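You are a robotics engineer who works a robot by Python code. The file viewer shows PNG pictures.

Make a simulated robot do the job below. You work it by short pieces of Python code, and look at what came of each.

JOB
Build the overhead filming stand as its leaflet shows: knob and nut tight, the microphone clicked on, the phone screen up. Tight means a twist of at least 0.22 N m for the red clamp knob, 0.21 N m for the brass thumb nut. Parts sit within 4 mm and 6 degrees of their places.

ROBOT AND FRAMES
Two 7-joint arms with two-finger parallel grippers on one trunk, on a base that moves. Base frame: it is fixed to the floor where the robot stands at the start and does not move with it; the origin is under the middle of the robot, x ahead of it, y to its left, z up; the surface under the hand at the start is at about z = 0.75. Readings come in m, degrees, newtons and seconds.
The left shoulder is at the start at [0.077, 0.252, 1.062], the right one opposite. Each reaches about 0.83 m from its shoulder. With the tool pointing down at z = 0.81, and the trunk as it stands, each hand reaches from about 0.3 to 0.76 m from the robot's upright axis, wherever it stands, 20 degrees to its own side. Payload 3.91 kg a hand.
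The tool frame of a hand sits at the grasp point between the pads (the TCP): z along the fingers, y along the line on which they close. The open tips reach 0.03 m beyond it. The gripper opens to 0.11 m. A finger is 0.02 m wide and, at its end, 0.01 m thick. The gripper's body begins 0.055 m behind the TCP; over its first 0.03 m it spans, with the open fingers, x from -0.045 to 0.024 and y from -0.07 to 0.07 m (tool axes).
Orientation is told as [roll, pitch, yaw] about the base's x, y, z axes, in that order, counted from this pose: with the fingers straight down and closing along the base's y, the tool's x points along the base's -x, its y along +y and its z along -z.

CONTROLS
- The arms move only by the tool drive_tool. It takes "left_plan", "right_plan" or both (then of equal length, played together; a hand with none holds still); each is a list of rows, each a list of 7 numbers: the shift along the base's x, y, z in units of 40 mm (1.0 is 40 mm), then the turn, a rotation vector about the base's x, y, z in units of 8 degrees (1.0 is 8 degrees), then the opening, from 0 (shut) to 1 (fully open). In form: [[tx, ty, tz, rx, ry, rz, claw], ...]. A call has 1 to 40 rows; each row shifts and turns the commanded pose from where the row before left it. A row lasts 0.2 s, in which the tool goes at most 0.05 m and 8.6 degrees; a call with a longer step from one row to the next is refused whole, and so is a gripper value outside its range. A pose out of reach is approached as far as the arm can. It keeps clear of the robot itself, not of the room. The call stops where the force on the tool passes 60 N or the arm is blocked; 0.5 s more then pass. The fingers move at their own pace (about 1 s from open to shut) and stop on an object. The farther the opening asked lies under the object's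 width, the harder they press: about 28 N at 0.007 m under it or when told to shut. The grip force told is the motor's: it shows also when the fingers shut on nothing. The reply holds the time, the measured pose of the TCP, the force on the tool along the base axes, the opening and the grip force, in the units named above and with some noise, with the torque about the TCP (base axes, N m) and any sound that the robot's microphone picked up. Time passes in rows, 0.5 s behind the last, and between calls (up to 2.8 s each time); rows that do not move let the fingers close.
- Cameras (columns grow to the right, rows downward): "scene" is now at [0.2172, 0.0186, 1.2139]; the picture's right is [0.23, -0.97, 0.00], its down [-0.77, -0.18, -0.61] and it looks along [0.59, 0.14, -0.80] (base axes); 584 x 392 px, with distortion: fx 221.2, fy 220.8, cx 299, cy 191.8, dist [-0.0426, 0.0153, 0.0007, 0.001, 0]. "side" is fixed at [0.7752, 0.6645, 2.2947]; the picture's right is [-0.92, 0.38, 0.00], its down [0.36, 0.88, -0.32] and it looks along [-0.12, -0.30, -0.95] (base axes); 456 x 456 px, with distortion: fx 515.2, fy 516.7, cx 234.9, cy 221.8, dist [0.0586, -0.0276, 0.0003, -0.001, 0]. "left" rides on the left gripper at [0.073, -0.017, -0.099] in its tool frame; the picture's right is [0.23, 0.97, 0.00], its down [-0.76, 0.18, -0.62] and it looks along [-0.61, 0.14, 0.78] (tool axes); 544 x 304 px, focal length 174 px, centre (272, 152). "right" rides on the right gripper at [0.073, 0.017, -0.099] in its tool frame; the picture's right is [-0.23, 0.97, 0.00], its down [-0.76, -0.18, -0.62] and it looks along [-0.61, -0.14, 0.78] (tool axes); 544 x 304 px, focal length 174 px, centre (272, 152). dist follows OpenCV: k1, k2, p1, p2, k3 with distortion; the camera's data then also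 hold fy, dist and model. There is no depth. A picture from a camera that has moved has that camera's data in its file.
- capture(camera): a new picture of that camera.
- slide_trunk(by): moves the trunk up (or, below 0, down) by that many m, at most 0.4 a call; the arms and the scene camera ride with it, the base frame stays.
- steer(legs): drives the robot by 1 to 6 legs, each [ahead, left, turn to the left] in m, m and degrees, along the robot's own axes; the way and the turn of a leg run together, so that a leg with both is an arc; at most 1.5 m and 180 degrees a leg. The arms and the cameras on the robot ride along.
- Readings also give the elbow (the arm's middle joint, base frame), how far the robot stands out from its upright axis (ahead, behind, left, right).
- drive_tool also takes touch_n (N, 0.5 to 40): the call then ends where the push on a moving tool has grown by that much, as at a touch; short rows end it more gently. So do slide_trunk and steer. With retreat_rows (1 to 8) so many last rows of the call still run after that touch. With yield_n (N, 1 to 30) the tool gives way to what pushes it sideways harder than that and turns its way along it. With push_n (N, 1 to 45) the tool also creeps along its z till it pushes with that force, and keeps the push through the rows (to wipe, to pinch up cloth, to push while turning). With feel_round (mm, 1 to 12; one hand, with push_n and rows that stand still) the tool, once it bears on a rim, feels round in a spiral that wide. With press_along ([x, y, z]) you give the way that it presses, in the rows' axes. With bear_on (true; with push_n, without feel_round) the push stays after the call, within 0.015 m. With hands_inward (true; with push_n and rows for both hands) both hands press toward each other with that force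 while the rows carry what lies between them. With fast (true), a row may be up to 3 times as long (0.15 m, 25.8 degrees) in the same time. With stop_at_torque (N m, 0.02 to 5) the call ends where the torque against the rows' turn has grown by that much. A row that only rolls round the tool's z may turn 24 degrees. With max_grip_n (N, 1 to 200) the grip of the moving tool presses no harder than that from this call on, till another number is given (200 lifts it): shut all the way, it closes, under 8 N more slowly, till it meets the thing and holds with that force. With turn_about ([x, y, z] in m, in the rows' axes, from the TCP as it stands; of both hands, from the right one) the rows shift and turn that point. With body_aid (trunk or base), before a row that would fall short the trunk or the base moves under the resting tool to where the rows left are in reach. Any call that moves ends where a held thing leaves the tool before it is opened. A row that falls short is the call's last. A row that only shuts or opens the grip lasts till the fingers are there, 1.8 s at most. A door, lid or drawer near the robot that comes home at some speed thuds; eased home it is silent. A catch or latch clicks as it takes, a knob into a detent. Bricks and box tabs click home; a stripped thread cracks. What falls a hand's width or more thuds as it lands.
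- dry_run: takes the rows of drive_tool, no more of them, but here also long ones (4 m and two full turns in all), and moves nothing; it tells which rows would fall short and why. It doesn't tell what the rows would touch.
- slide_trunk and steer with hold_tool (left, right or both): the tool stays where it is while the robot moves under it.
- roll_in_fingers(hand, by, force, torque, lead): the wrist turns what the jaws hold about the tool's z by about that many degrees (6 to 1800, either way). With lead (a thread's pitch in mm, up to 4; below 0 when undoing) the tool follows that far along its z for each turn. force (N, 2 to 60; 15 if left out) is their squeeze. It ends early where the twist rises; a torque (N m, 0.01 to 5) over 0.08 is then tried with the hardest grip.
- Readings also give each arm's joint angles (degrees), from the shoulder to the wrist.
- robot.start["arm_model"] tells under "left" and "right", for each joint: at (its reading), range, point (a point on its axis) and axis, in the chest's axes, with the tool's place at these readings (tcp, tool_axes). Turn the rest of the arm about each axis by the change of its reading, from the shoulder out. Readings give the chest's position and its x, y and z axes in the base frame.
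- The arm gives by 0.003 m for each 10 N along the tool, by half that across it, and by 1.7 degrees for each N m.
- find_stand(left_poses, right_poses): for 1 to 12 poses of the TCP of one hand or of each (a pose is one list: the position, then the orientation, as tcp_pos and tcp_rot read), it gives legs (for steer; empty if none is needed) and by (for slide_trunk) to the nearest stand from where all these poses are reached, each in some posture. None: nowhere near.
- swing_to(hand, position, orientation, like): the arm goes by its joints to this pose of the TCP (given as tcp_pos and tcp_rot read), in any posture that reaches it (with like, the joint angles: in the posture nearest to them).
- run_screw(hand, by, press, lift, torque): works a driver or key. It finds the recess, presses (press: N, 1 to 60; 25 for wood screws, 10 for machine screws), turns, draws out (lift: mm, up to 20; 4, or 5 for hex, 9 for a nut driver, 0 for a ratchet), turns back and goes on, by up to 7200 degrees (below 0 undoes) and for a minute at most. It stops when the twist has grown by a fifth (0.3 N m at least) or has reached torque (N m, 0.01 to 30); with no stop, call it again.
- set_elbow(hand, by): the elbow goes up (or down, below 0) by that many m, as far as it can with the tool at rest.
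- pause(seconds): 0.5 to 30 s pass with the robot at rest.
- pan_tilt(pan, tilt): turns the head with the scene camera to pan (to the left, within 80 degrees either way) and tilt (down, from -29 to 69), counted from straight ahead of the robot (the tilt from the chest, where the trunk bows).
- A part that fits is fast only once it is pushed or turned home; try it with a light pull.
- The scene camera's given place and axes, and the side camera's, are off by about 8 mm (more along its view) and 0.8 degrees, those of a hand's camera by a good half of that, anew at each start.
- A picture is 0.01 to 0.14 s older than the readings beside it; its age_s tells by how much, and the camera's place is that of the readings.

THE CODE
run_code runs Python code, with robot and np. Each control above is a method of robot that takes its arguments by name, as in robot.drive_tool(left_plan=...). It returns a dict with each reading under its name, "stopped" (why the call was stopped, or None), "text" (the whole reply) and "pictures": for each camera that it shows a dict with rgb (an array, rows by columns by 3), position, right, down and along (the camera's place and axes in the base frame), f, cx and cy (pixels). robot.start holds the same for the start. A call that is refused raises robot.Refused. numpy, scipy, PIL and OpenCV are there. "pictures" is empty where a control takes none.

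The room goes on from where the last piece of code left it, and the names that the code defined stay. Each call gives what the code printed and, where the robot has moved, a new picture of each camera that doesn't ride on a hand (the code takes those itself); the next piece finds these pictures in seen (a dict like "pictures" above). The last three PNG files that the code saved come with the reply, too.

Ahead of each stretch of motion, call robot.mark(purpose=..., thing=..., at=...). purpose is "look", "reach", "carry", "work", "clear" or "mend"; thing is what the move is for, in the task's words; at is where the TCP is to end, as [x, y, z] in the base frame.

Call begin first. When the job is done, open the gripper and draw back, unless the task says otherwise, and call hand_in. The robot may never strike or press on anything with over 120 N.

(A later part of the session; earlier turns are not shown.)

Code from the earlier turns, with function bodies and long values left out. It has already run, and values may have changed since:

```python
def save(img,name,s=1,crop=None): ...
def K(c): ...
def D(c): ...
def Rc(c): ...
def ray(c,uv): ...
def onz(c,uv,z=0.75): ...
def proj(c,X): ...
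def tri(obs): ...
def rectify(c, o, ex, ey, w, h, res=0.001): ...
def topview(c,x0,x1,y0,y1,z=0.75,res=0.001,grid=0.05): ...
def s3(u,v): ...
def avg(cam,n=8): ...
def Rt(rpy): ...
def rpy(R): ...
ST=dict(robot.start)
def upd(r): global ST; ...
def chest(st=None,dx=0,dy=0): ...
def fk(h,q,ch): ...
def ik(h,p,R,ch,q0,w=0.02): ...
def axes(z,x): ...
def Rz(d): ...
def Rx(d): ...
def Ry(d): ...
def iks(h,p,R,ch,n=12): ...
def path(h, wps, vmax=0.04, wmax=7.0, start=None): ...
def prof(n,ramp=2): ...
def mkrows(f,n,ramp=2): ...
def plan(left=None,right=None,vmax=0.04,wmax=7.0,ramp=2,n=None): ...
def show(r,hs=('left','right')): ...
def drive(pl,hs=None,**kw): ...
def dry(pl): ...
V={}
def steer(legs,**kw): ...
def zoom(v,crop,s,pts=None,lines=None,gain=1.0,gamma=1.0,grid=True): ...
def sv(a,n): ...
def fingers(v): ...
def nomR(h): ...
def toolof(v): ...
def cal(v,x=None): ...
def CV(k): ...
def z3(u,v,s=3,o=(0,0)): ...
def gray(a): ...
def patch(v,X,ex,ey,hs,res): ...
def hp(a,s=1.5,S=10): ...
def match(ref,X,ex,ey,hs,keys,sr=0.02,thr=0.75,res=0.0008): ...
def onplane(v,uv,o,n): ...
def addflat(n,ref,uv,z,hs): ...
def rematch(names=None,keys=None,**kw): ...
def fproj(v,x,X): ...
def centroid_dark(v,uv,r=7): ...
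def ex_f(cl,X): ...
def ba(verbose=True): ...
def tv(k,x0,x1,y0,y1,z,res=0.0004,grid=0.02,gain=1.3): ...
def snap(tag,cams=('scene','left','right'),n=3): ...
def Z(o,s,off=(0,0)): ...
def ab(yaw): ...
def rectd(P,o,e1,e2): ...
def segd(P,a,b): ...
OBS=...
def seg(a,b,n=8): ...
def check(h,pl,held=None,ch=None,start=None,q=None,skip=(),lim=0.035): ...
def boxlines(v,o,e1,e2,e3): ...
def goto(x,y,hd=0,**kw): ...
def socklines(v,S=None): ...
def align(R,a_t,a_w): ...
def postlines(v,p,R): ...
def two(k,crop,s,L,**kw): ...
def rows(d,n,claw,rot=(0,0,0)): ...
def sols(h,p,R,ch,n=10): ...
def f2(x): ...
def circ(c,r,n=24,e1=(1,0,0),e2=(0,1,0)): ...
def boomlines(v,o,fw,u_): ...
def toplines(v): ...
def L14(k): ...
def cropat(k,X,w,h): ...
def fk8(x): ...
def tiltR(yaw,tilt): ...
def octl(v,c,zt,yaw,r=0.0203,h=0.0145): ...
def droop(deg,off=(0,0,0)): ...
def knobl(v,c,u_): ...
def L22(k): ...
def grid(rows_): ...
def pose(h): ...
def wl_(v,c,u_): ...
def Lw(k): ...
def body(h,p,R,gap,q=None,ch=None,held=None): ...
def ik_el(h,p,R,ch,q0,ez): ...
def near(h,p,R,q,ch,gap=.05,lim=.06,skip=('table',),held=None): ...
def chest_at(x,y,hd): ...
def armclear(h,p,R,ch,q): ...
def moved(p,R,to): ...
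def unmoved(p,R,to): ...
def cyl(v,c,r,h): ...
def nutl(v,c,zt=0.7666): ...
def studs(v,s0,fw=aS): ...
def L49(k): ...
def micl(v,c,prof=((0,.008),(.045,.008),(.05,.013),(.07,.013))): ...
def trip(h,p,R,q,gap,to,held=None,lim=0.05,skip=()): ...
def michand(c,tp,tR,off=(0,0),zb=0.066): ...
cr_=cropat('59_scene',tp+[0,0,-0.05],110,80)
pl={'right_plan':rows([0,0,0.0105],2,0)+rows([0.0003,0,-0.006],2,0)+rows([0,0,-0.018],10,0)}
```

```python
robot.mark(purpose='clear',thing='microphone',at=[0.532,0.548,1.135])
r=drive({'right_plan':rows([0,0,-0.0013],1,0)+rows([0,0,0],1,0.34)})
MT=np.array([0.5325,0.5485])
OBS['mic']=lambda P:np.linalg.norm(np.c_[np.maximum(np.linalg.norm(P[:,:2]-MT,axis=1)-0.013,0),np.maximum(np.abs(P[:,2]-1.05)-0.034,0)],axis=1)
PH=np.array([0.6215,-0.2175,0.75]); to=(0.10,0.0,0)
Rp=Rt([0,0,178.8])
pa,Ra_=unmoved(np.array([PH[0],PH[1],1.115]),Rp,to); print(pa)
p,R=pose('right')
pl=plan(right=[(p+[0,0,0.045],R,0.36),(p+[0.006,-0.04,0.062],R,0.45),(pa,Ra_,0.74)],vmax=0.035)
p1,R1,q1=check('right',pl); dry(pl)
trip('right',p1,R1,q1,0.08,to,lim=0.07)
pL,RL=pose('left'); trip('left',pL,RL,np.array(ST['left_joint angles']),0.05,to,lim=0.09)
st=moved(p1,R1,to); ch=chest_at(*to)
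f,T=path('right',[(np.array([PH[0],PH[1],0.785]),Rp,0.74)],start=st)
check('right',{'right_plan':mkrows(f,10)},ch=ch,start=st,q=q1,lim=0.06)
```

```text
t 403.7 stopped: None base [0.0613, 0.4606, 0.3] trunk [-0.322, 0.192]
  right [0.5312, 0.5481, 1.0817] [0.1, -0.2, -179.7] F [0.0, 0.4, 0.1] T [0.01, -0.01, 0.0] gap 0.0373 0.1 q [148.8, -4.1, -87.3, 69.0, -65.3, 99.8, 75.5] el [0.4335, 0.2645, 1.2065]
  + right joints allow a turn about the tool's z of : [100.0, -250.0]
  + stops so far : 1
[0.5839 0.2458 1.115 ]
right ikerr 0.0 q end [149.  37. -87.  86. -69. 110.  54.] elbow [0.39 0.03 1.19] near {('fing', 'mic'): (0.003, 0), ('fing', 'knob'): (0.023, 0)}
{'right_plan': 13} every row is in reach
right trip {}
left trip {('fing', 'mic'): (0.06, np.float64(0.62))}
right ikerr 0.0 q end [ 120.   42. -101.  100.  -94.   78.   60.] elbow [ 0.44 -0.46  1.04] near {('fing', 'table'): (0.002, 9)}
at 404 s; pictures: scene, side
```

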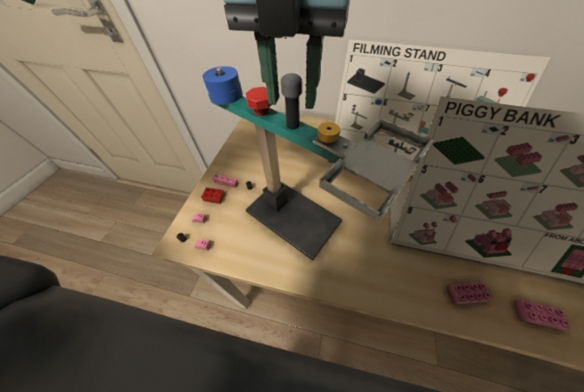

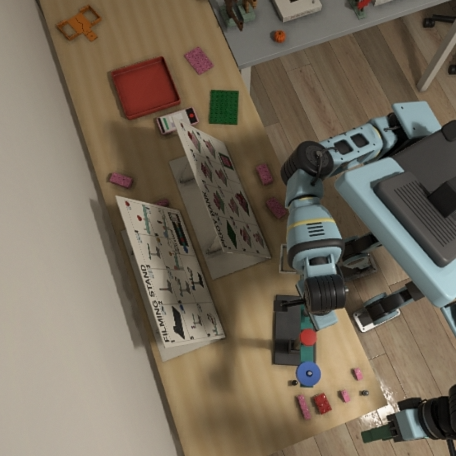

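```python
p,R=pose('right')
pl=plan(right=[(p+[0,0,0.054],R,0.38),(p+[0.006,-0.04,0.066],R,0.45),(pa,Ra_,0.74)],vmax=0.035)
print(np.round(np.cumsum(np.array(pl['right_plan'])[:,:3]*40,axis=0)[:6],1))
r=drive(pl)
if not r['stopped']:
    robot.mark(purpose='reach',thing='phone',at=[0.6215,-0.2175,0.785])
    r=goto(*to)
snap('64',cams=('scene','right','side'))
k='64_right'; tp,tR=V[k]['tcp']; print(tp,rpy(tR))
def phl(c,cen,yaw,L=0.131,W=0.064,z0=0.75,h=0.0205):
    e1=Rz(yaw)@np.array([L/2,0,0]); e2=Rz(yaw)@np.array([0,W/2,0])
    return boxlines(c,np.array([cen[0],cen[1],z0]),e1,e2,np.array([0,0,h]))
sv(np.vstack([two(k,cropat(k,PH+[0,0,0.01],80,80),7,phl(CV(k),PH,-1.2),gain=1.3) for k in('64_right','64_scene')]),'a.png')
```

```text
[[   0.     0.    14.9]
 [   0.     0.    39.6]
 [   0.8   -5.8   59.1]
 [   6.5  -43.2   66. ]
 [  11.6  -75.    65.9]
 [  16.8 -107.    65.4]]
t 407.1 stopped: None base [0.0613, 0.4606, 0.3] trunk [-0.322, 0.192]
  right [0.5834, 0.2445, 1.1136] [0.2, 0.1, 179.3] F [-0.6, -0.1, 0.7] T [0.03, 0.0, 0.0] gap 0.0812 0.0 q [148.7, 36.9, -86.1, 86.2, -69.6, 110.6, 54.4] el [0.3939, 0.0306, 1.1871]
  + right joints allow a turn about the tool's z of : [120.0, -220.0]
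  + stops so far : 1
t 411.5 stopped: None base [0.0988, -0.0032, 0.1] trunk [-0.321, 0.194]
  left [0.5573, 0.3696, 1.1906] [39.1, 9.7, -101.4] F [0.0, -0.6, -0.4] T [-0.01, 0.03, -0.02] gap 0.0491 0.1 q [155.3, 70.3, -73.5, 114.0, 91.6, -100.0, -61.5] el [0.2865, 0.555, 1.1418]
  right [0.6181, -0.2169, 1.1123] [0.2, 0.1, 179.3] F [0.0, 0.1, 0.1] T [0.01, -0.04, 0.01] gap 0.0812 0.1 q [148.7, 36.9, -86.0, 86.1, -69.5, 110.5, 54.5] el [0.4273, -0.4305, 1.1851]
  + stops so far : 1
[ 0.6201 -0.2165  1.1131] [  0.0952   0.1463 179.2447]
at 412 s; pictures: scene, side, a.png
```

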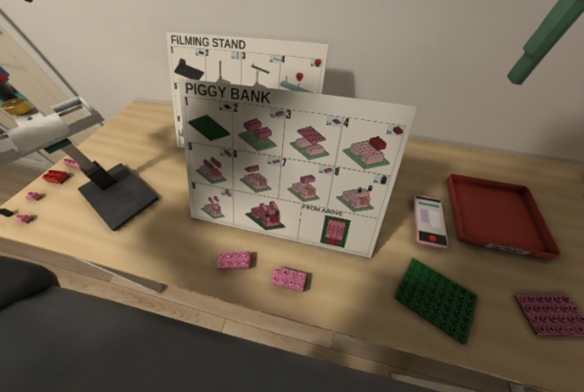

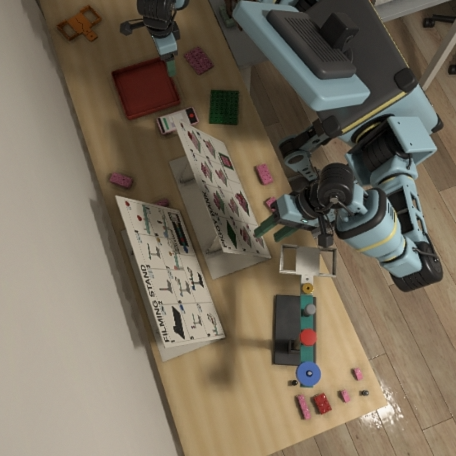

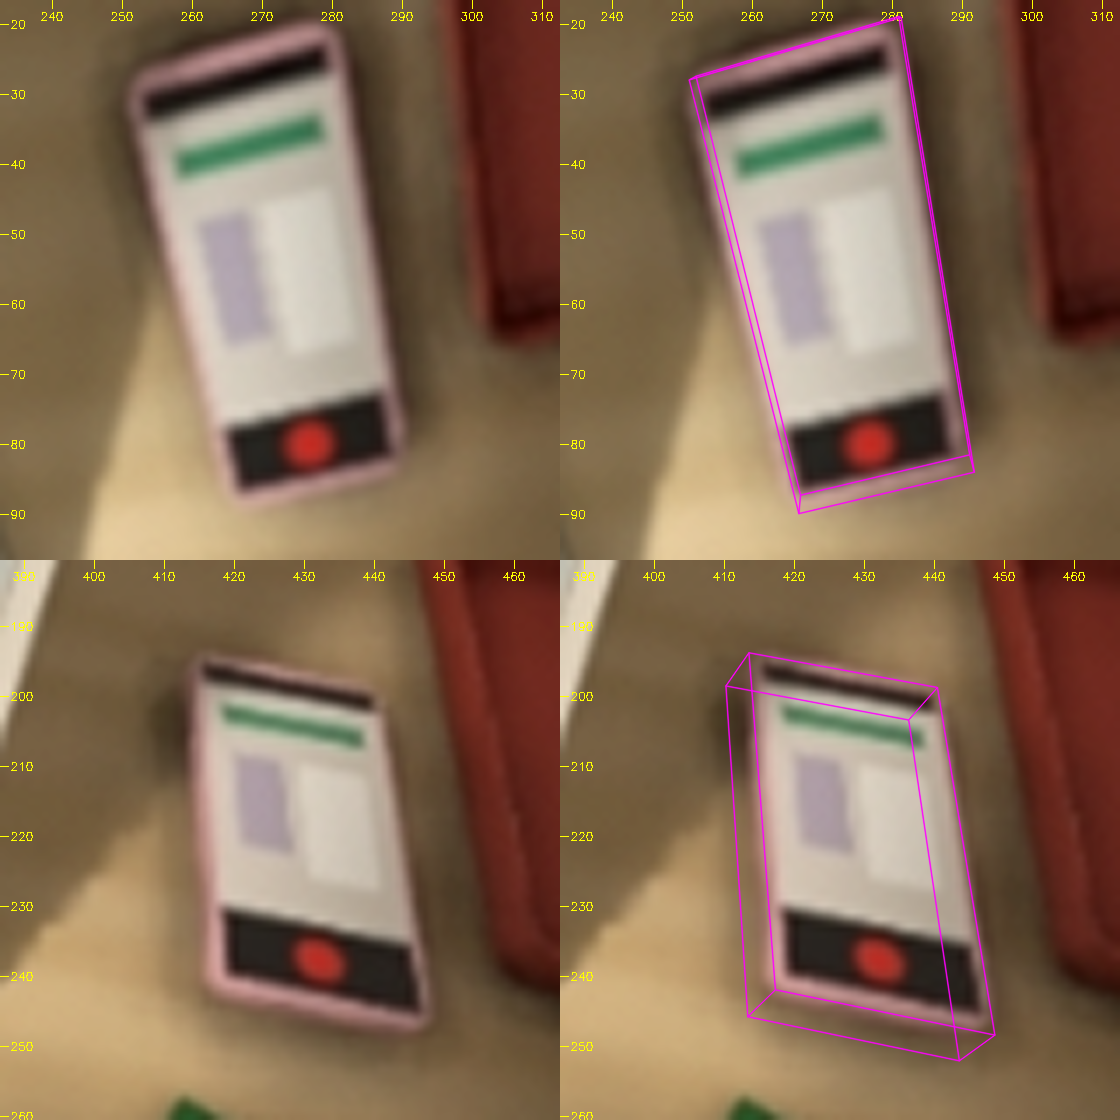

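```python
c0=PH+[0,0,0.012];L=[]
for k,v in V.items():
    c=CV(k); d=c0-np.array(c['position']); 
    if d@np.array(c['along'])<0.03: continue
    u=proj(c,c0)[0]; H,W=v['rgb'].shape[:2]
    if 0<u[0]<W and 0<u[1]<H: L.append((round(c['f']/ (d@np.array(c['along']))),k,u.round(0),np.round(c['position'],2),round(np.degrees(np.arcsin(-d[2]/np.linalg.norm(d))))))
for l in sorted(L,key=lambda x:-x[0])[:22]: print(l)
ks=[l[1] for l in sorted(L,key=lambda x:-x[0])[:6]]
ims=[zoom(V[k],cropat(k,c0,170,150),3,gain=1.5,gamma=.85,lines=None) for k in ks]
sv(np.vstack([np.hstack(ims[:3]),np.hstack(ims[3:6])]),'a.png'); print(ks)
```

```text
(1130, '33_right', array([535., 290.]), array([ 0.42, -0.03,  0.91]), 28)
(981, '4_right', array([121., 206.]), array([ 0.81, -0.18,  0.91]), 37)
(953, '19_right', array([285., 217.]), array([ 0.68, -0.1 ,  0.91]), 48)
(914, '32_right', array([484., 242.]), array([ 0.43, -0.05,  0.95]), 36)
(805, '18_right', array([281., 178.]), array([ 0.68, -0.12,  0.95]), 60)
(800, '3_right', array([151., 173.]), array([ 0.81, -0.2 ,  0.95]), 46)
(746, '56_right', array([340., 188.]), array([ 0.82, -0.17,  0.92]), 37)
(631, '55_right', array([329., 165.]), array([ 0.82, -0.17,  0.97]), 45)
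(510, '1_right', array([294.,  90.]), array([ 0.61, -0.28,  1.12]), 79)
(498, '10_scene', array([435., 270.]), array([0.43, 0.02, 1.21]), 56)
(497, '13_scene', array([435., 270.]), array([0.43, 0.02, 1.22]), 56)
(491, '5_scene', array([435., 265.]), array([0.42, 0.02, 1.21]), 55)
(489, '2_scene', array([434., 265.]), array([0.42, 0.02, 1.22]), 55)
(489, '4_scene', array([434., 265.]), array([0.42, 0.02, 1.22]), 55)
(474, '5_right', array([159.,  58.]), array([ 0.59, -0.23,  1.24]), 86)
(467, '2_right', array([202., 115.]), array([ 0.81, -0.28,  1.12]), 61)
(461, '55_scene', array([431., 237.]), array([0.36, 0.02, 1.21]), 52)
(461, '56_scene', array([431., 237.]), array([0.36, 0.02, 1.21]), 52)
(460, '54_scene', array([431., 237.]), array([0.36, 0.02, 1.21]), 52)
(437, '64_scene', array([428., 221.]), array([0.31, 0.02, 1.21]), 49)
(436, '17_scene', array([431., 224.]), array([0.32, 0.03, 1.22]), 49)
(432, '64_right', array([273.,  58.]), array([ 0.7 , -0.24,  1.21]), 80)
['33_right', '4_right', '19_right', '32_right', '18_right', '3_right']
at 412 s; pictures: a.png
```

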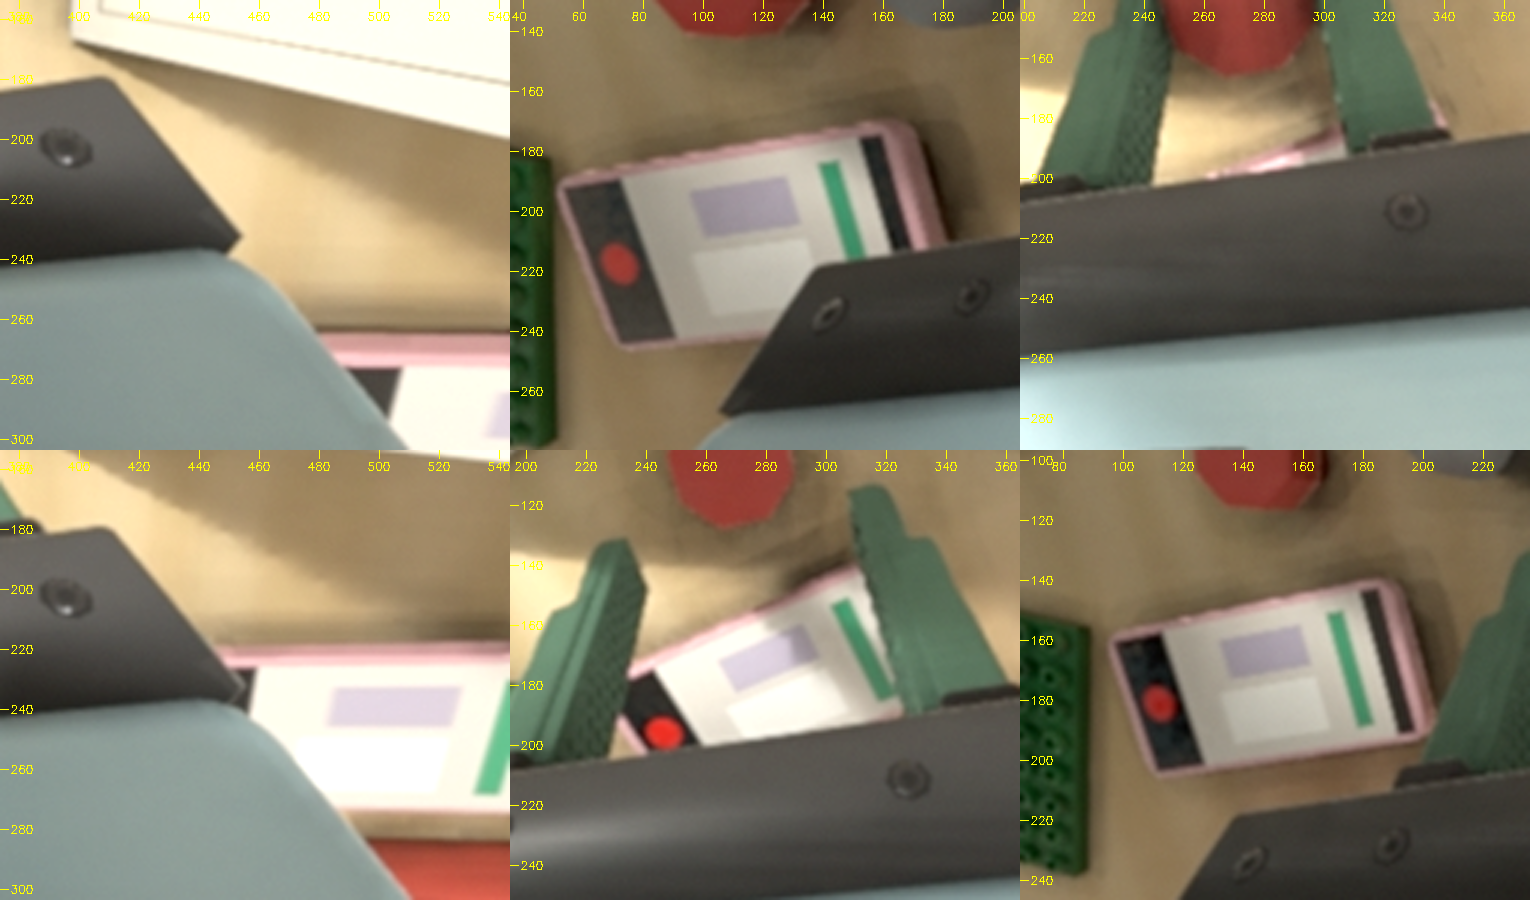

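```python
def blob(k,X,kind,rad):
    c=CV(k); u=proj(c,X)[0]; a=V[k]['rgb'].astype(float); H,W=a.shape[:2]
    s=c['f']/((X-np.array(c['position']))@np.array(c['along'])); R_=max(4,rad*s)
    yy,xx=np.mgrid[:H,:W]; m=(xx-u[0])**2+(yy-u[1])**2<R_**2
    r,g,b=a[...,0],a[...,1],a[...,2]; t=r+g+b+1
    w={'red':np.clip(r-1.5*np.maximum(g,b),0,None),'green':np.clip(g-r-8,0,None),'purple':np.clip(b-g+1,0,None)}[kind]*m
    if w.max()<=0: return None
    w=np.clip(w/w.max()-0.25,0,0.4)
    return np.array([(w*xx).sum(),(w*yy).sum()])/w.sum()
feat={'red':(np.array([0.570,-0.2165,0.768]),0.016,['4_right','18_right','3_right','1_right','10_scene','5_right','64_right','64_scene','55_scene','2_right']),
 'green':(np.array([0.660,-0.218,0.770]),0.030,['3_right','1_right','10_scene','5_right','64_right','64_scene','55_scene','2_right']),
 'purple':(np.array([0.620,-0.204,0.770]),0.028,['4_right','32_right','18_right','3_right','1_right','10_scene','64_right','64_scene','2_right'])}
FE={}
for kind,(X,rad,ks) in feat.items():
    obs=[(k,blob(k,X,kind,rad)) for k in ks]; obs=[(k,u) for k,u in obs if u is not None]
    Y,e=tri([(CV(k),u) for k,u in obs]); print(kind,Y,[(k,x) for (k,_),x in zip(obs,e)])
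    good=[(k,u) for (k,u),x in zip(obs,e) if np.linalg.norm(x)<2.5]
    Y,e=tri([(CV(k),u) for k,u in good]); print('  ',Y,len(good)); FE[kind]=Y
    o=[(k,u) for k,u in obs if k.startswith('64')]; print('   now',tri([(CV(k),u) for k,u in o]))
ims=[zoom(V[k],cropat(k,np.array([0.675,-0.2,0.76]),70,70),7,gain=1.6,gamma=.8) for k in('56_right','4_right','10_scene')]
sv(np.hstack(ims),'a.png')
ims=[zoom(V[k],cropat(k,PH+[0,0,.01],60,50),10,gain=1.3,gamma=.9) for k in('53_side','64_side')]
sv(np.hstack(ims),'b.png')
```

```text
red [ 0.5728 -0.2164  0.7713] [('4_right', array([-0.2, -1.8])), ('18_right', array([0.4, 0.2])), ('3_right', array([-0.8, -0. ])), ('1_right', array([0.2, 0.2])), ('10_scene', array([-0.1, -0.1])), ('5_right', array([ 0.4, -0.1])), ('64_right', array([0.8, 0.1])), ('64_scene', array([ 0., -0.])), ('55_scene', array([-0., -0.])), ('2_right', array([0.2, 0.1]))]
   [ 0.5728 -0.2164  0.7713] 10
   now (array([ 0.5731, -0.2154,  0.7715]), [array([0.4, 0.1]), array([-0.4, -0.3])])
green [ 0.6621 -0.218   0.7714] [('3_right', array([-0.3,  0.2])), ('1_right', array([ 0.1, -0.4])), ('10_scene', array([-0.1, -0. ])), ('5_right', array([ 0.5, -0. ])), ('64_right', array([0.6, 0.3])), ('64_scene', array([-0.2,  0. ])), ('55_scene', array([-0.1,  0. ])), ('2_right', array([0.1, 0.5]))]
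   [ 0.6621 -0.218   0.7714] 8
   now (array([ 0.6624, -0.2176,  0.7717]), [array([0.3, 0.1]), array([-0.3, -0.2])])
purple [ 0.6287 -0.2051  0.7714] [('4_right', array([-0.6, -1.5])), ('32_right', array([ 1.7, -0.4])), ('18_right', array([ 1.4, -0.5])), ('3_right', array([-0.6, -0.1])), ('1_right', array([0.2, 0. ])), ('10_scene', array([-0. ,  0.8])), ('64_right', array([0.8, 0.1])), ('64_scene', array([ 0. , -0.1])), ('2_right', array([-0.2,  0.2]))]
   [ 0.6287 -0.2051  0.7714] 9
   now (array([ 0.6289, -0.2042,  0.7715]), [array([0.4, 0.2]), array([-0.4, -0.3])])
at 412 s; pictures: a.png, b.png
```

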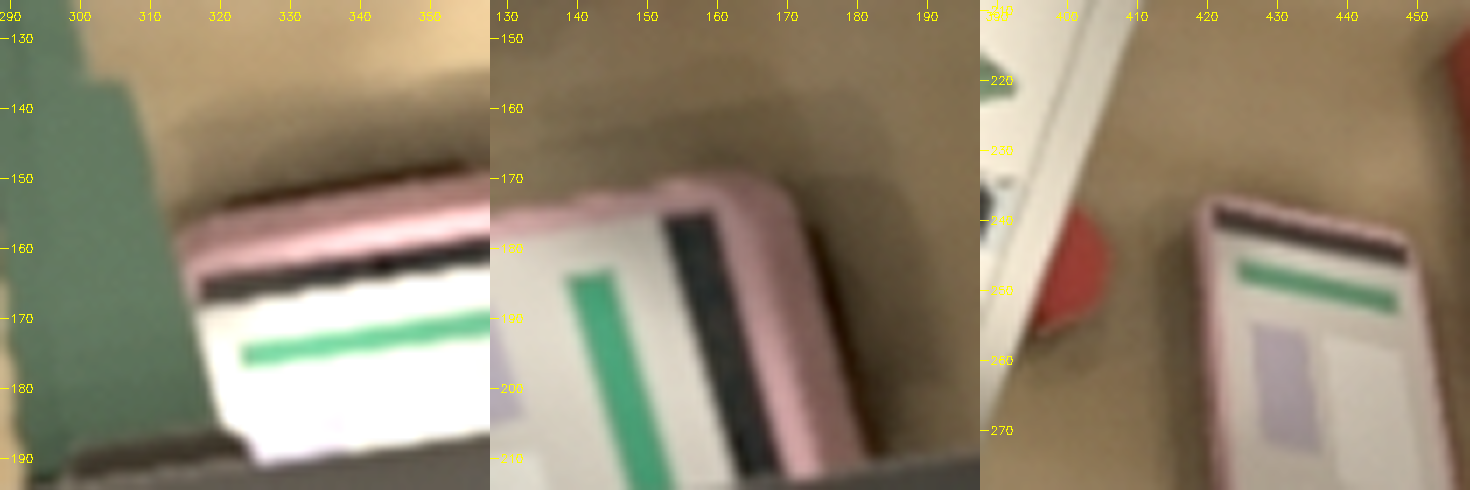

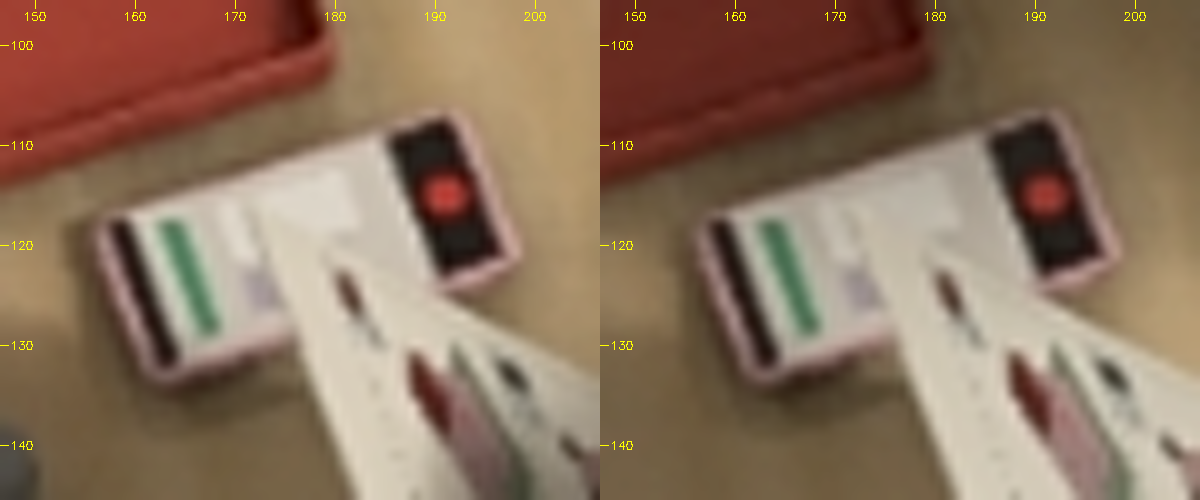

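```python
PH=np.array([0.6218,-0.2170,0.7714])
ims=[]
for k,X in(('33_right',[0.60,-0.185,.765]),('4_right',[0.687,-0.2,.765]),('56_right',[0.687,-0.2,.765])):
    ims.append(two(k,cropat(k,np.array(X),70,50),8,phl(CV(k),PH,-1.05,L=0.131,W=0.064,z0=0.7624,h=0.009),gain=1.3))
sv(np.vstack(ims),'a.png')
CC=np.array([0.478,0.4275,1.02])
ims=[zoom(V[k],cropat(k,CC,150,140),5,gain=1.2) for k in('53_right','58_right','53_scene','58_scene')]
sv(np.vstack([np.hstack(ims[:2]),np.hstack(ims[2:])]),'b.png')
```

```text
at 412 s; pictures: a.png, b.png
```

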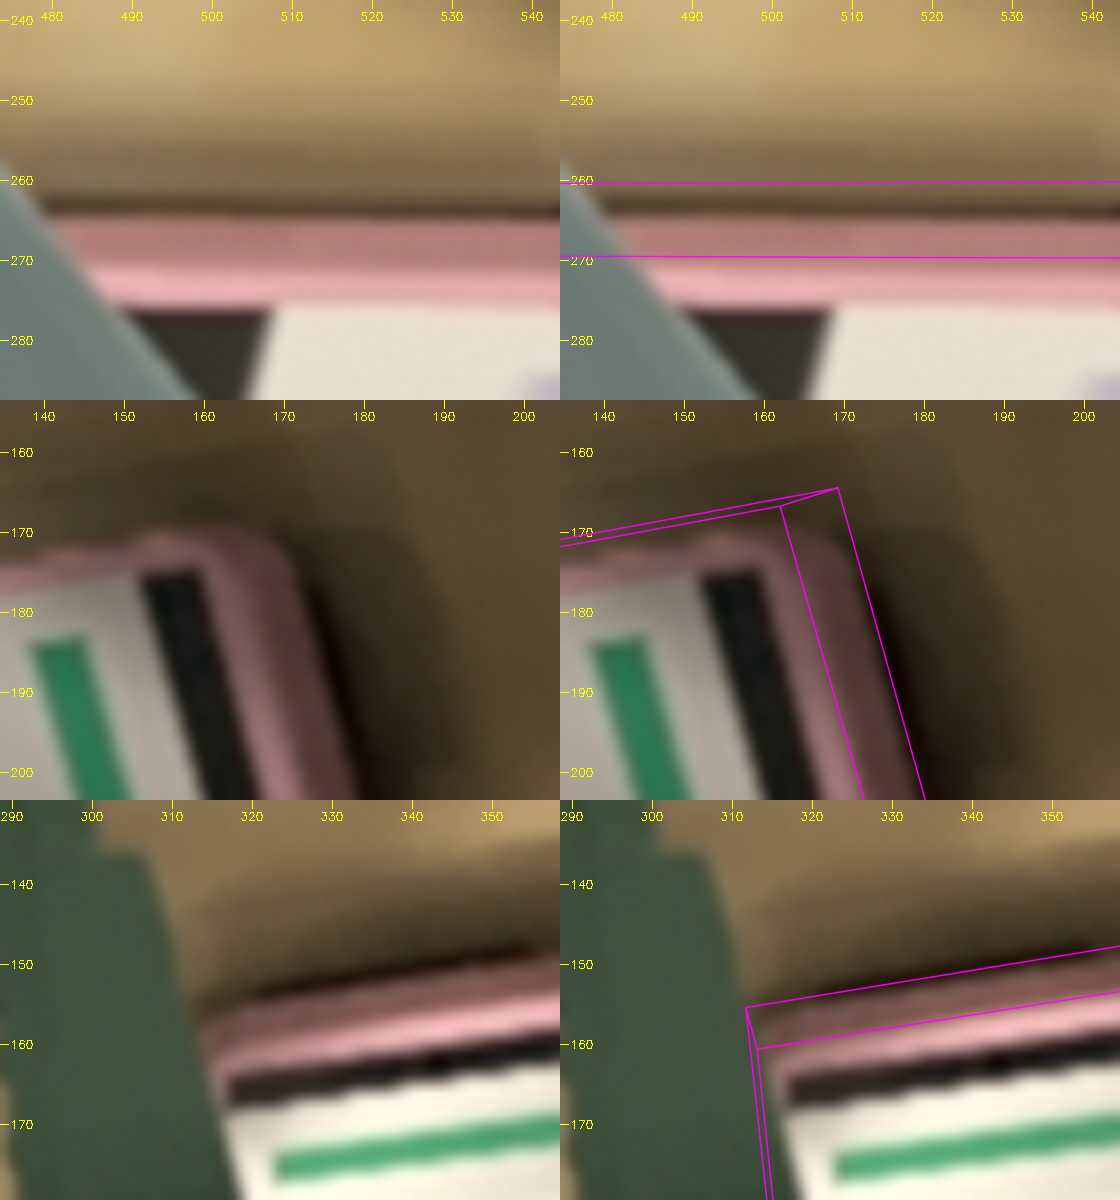

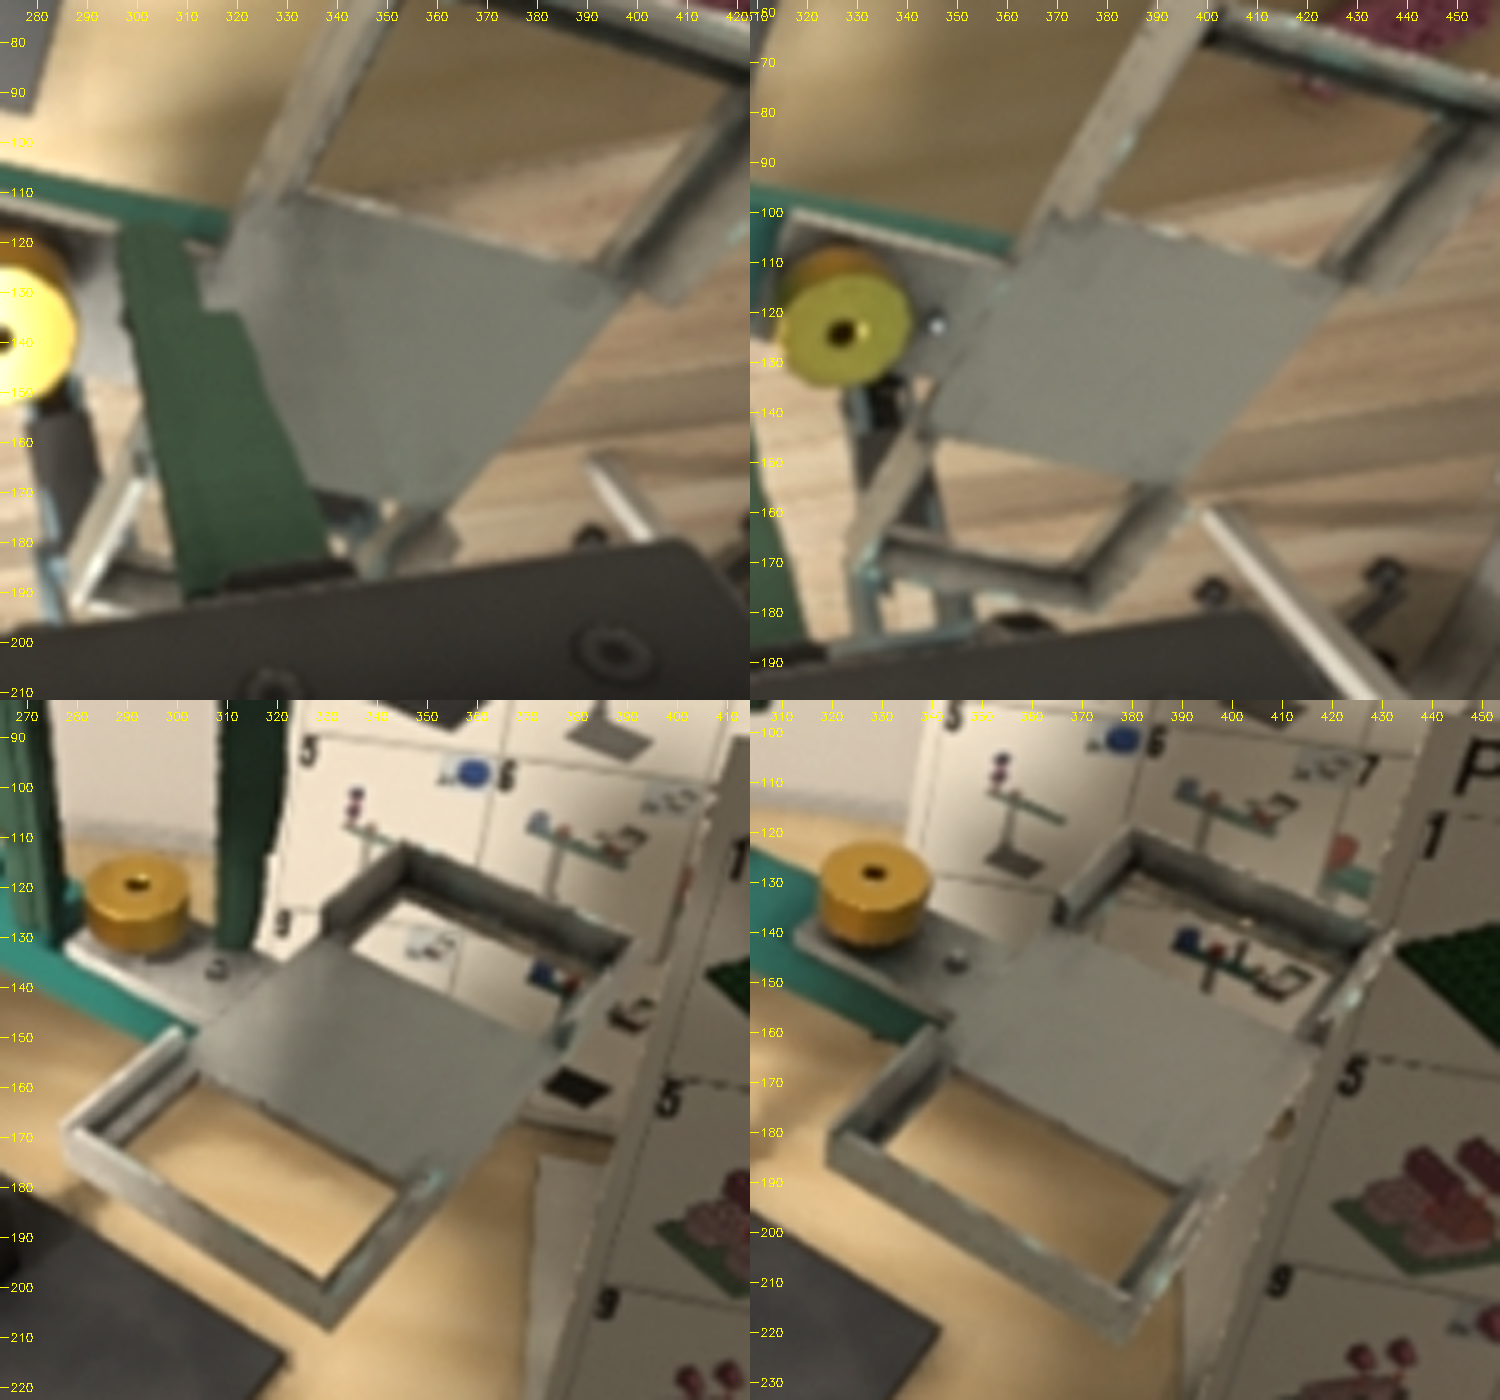

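```python
Rp=Rt([0,0,178.95])
pl=plan(right=[(np.array([PH[0],PH[1],0.835]),Rp,0.73)],vmax=0.04)
check('right',pl,lim=0.05)
r=drive(pl)
snap('65',cams=('scene','right'))
k='65_right'; tp,tR=V[k]['tcp']; print(tp,rpy(tR))
sv(two(k,cropat(k,PH+[0.015,0,0],150,190),4,phl(CV(k),PH,-1.05,L=0.130,W=0.062,z0=0.7624,h=0.009),gain=1.1),'a.png')
k='65_scene'
sv(two(k,cropat(k,PH+[0.0,0,0.01],80,90),7,phl(CV(k),PH,-1.05,L=0.130,W=0.062,z0=0.7624,h=0.009),gain=1.2),'b.png')
```

```text
right ikerr 0.0 q end [124.  43. -98. 102. -90.  83.  59.] elbow [ 0.44 -0.46  1.06] near {}
t 413.7 stopped: None base [0.0988, -0.003, 0.1] trunk [-0.321, 0.194]
  right [0.6212, -0.218, 0.8365] [0.2, 0.0, 179.3] F [0.5, 0.7, -0.5] T [0.03, -0.01, -0.03] gap 0.0812 0.0 q [123.7, 43.8, -97.2, 102.1, -90.6, 83.7, 59.1] el [0.4344, -0.4625, 1.0627]
  + right joints allow a turn about the tool's z of : [110.0, -230.0]
  + stops so far : 1
[ 0.6236 -0.2186  0.8364] [  0.2613   0.0594 179.1692]
at 414 s; pictures: scene, side, a.png, b.png
```

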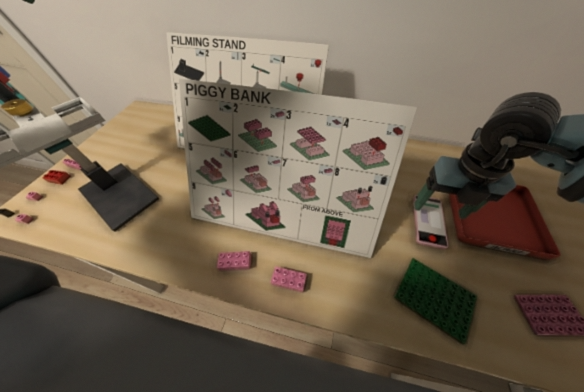

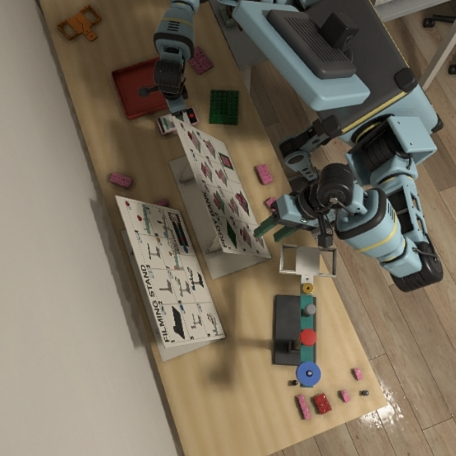

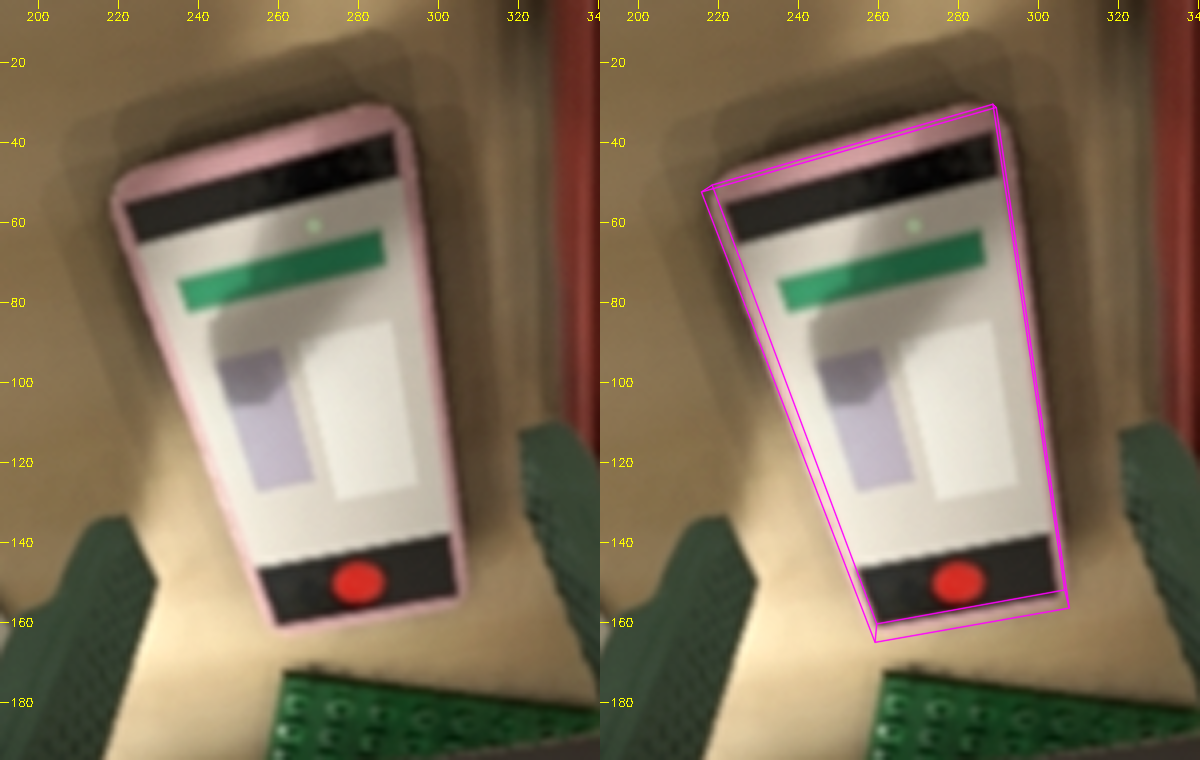

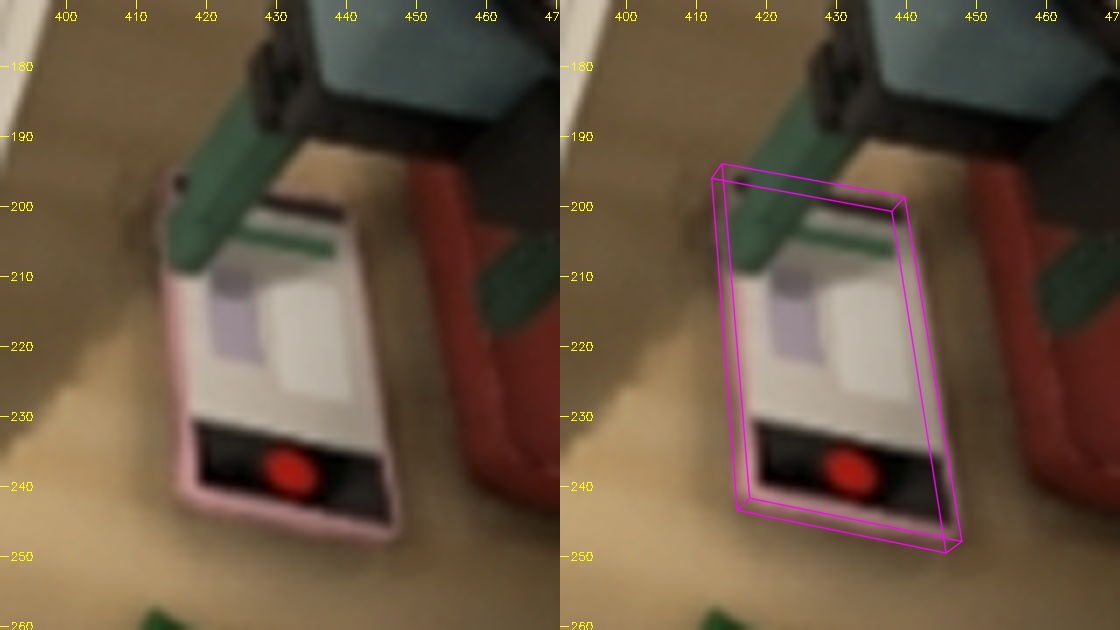

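```python
c=CV('65_right')
Q=np.array([onz(c,u,0.7714) for u in[(221.6,55.5),(289,37),(305.2,153.3),(260.2,161)]]); print(Q)
cen=Q.mean(0); ax=(Q[0]+Q[1]-Q[2]-Q[3])/2; print(cen,np.degrees(np.arctan2(ax[1],ax[0])),np.linalg.norm(ax),np.linalg.norm(Q[0]-Q[1]),np.linalg.norm(Q[2]-Q[3]))
print([onz(c,u,0.767) for u in[(252,39),(283,158.5),(231.5,92),(297.5,78)]])
print(cen-tp)
```

```text
[[ 0.6841 -0.1909  0.7714]
 [ 0.6827 -0.2481  0.7714]
 [ 0.5621 -0.2444  0.7714]
 [ 0.5638 -0.188   0.7714]]
[ 0.6232 -0.2178  0.7714] -1.5556964828841737 0.12054793580209054 0.057195944902003616 0.05640660681075319
[array([ 0.6885, -0.2188,  0.767 ]), array([ 0.557, -0.216,  0.767]), array([ 0.6523, -0.1856,  0.767 ]), array([ 0.6491, -0.2498,  0.767 ])]
[-0.0004  0.0008 -0.065 ]
at 414 s; pictures: none, as the robot has not moved
```

```python
p,R=pose('right')
d=np.array([-0.0004,0.0008,0.7932-0.8364])
Rg=Rt([0,0,178.7])
pl=plan(right=[(p+[d[0],d[1],-0.015],Rg,0.73),(p+d,Rg,0.70)],vmax=0.018)
pl['right_plan']+=rows([0,0,0],1,0.63)+rows([0,0,0],1,0.0)
r=drive(pl)
snap('66',cams=('scene','right'))
k='66_right'; tp,tR=V[k]['tcp']; print(tp,rpy(tR))
sv(two(k,cropat(k,PH+[0.02,0,0],150,190),4,phl(CV(k),tp,rpy(tR)[2],L=0.131,W=0.064,z0=0.7624,h=0.009),gain=1.1),'a.png')
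k='66_scene'
sv(two(k,cropat(k,PH+[0.0,0,0.01],80,90),7,phl(CV(k),tp,rpy(tR)[2],L=0.131,W=0.064,z0=0.7624,h=0.009),gain=1.2),'b.png')
```

```text
t 415.9 stopped: None base [0.0988, -0.003, 0.1] trunk [-0.321, 0.194]
  right [0.62, -0.2168, 0.7931] [-0.1, -0.1, 178.7] F [-0.3, -0.5, 0.2] T [0.01, -0.1, -0.02] gap 0.0635 28.1 q [119.1, 42.9, -98.6, 100.5, -94.1, 79.8, 59.4] el [0.4383, -0.4569, 1.0383]
  + left_mean force : [-0.24, 0.01, 0.13]
  + right_mean force : [0.01, -0.12, 0.38]
  + right joints allow a turn about the tool's z of : [110.0, -230.0]
  + stops so far : 1
[ 0.6217 -0.2165  0.7929] [ -0.1987  -0.2173 178.6158]
at 416 s; pictures: scene, side, a.png, b.png
```

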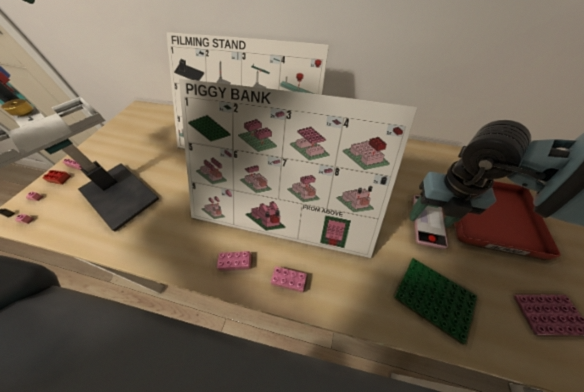

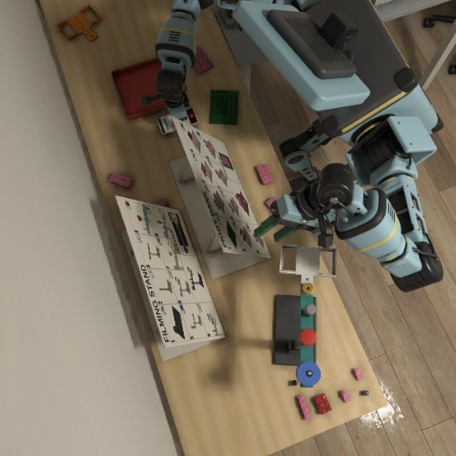

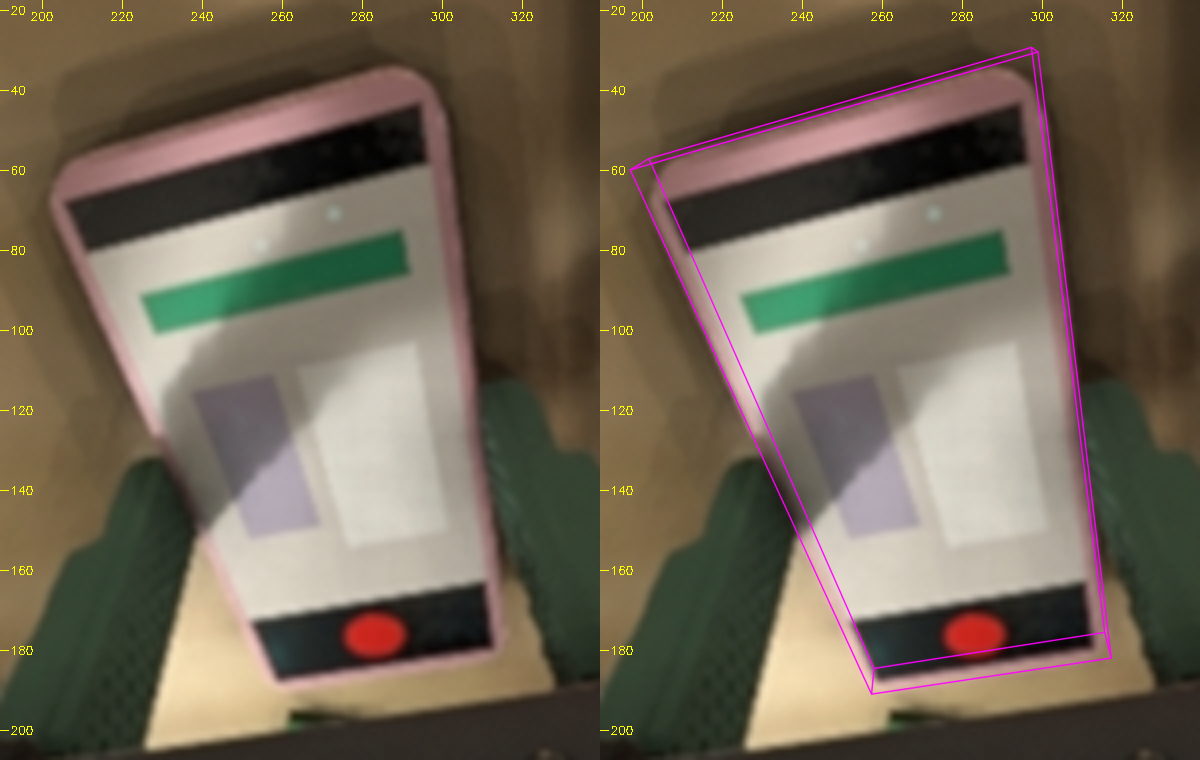

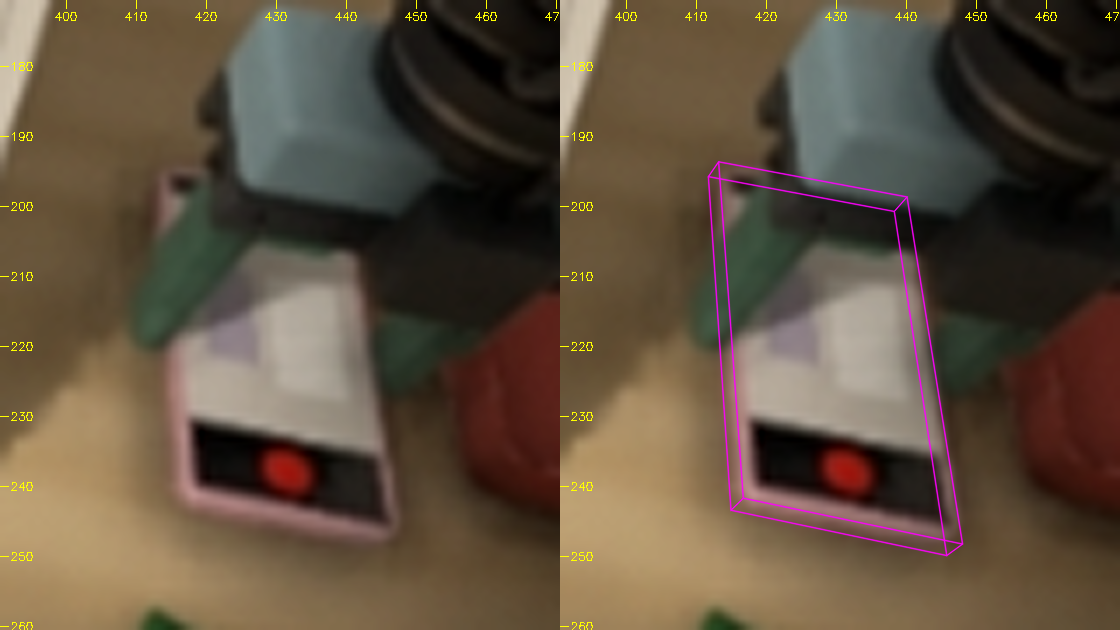

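```python
heldP=(np.array([[x,y,z] for x in np.linspace(-.065,.065,5) for y in(-.032,0,.032) for z in(.022,.042)]),0.0)
CC=np.array([0.478,0.4275,1.021]); Rc=Rt([0,0,155])
for to in [(0.05,0.40,0),(0.03,0.38,0),(0.05,0.35,0)]:
    pa,Ra_=unmoved(np.array([CC[0],CC[1],1.105]),Rc,to)
    p,R=pose('right')
    pl=plan(right=[(p+[0,0,0.06],R,0),(np.array([0.585,-0.17,1.02]),Rt([0,0,170]),0),(pa,Ra_,0)],vmax=0.035)
    print(to,pa)
    p1,R1,q1=check('right',pl,held=heldP,lim=0.06); dry(pl)
    trip('right',p1,R1,q1,0.064,to,held=heldP,lim=0.06)
    st=moved(p1,R1,to); ch=chest_at(*to)
    f,T=path('right',[(np.array([CC[0],CC[1],1.052]),R1,0.66)],start=st)
    check('right',{'right_plan':mkrows(f,5)},ch=ch,start=st,q=q1,lim=0.06)
pL,RL=pose('left'); trip('left',pL,RL,np.array(ST['left_joint angles']),0.05,(0.05,0.38,0),lim=0.09)
```

```text
Traceback (most recent call last):
  File "code116", line 5, in <module>
    p,R=pose('right')
        ~~~~^^^^^^^^^
  File "code55", line 3, in pose
    v=dict(robot.capture(camera=h)['pictures'][h]); v['cam']=h; p,R=toolof(v)
                                                                    ~~~~~~^^^
  File "code9", line 9, in toolof
    h=v['cam']; R=Rc(v).T@MR[h]; return np.array(v['position'])-R@MP[h],R
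                  ~~^^^
TypeError: 'numpy.ndarray' object is not callable
at 416 s; pictures: none, as the robot has not moved
```

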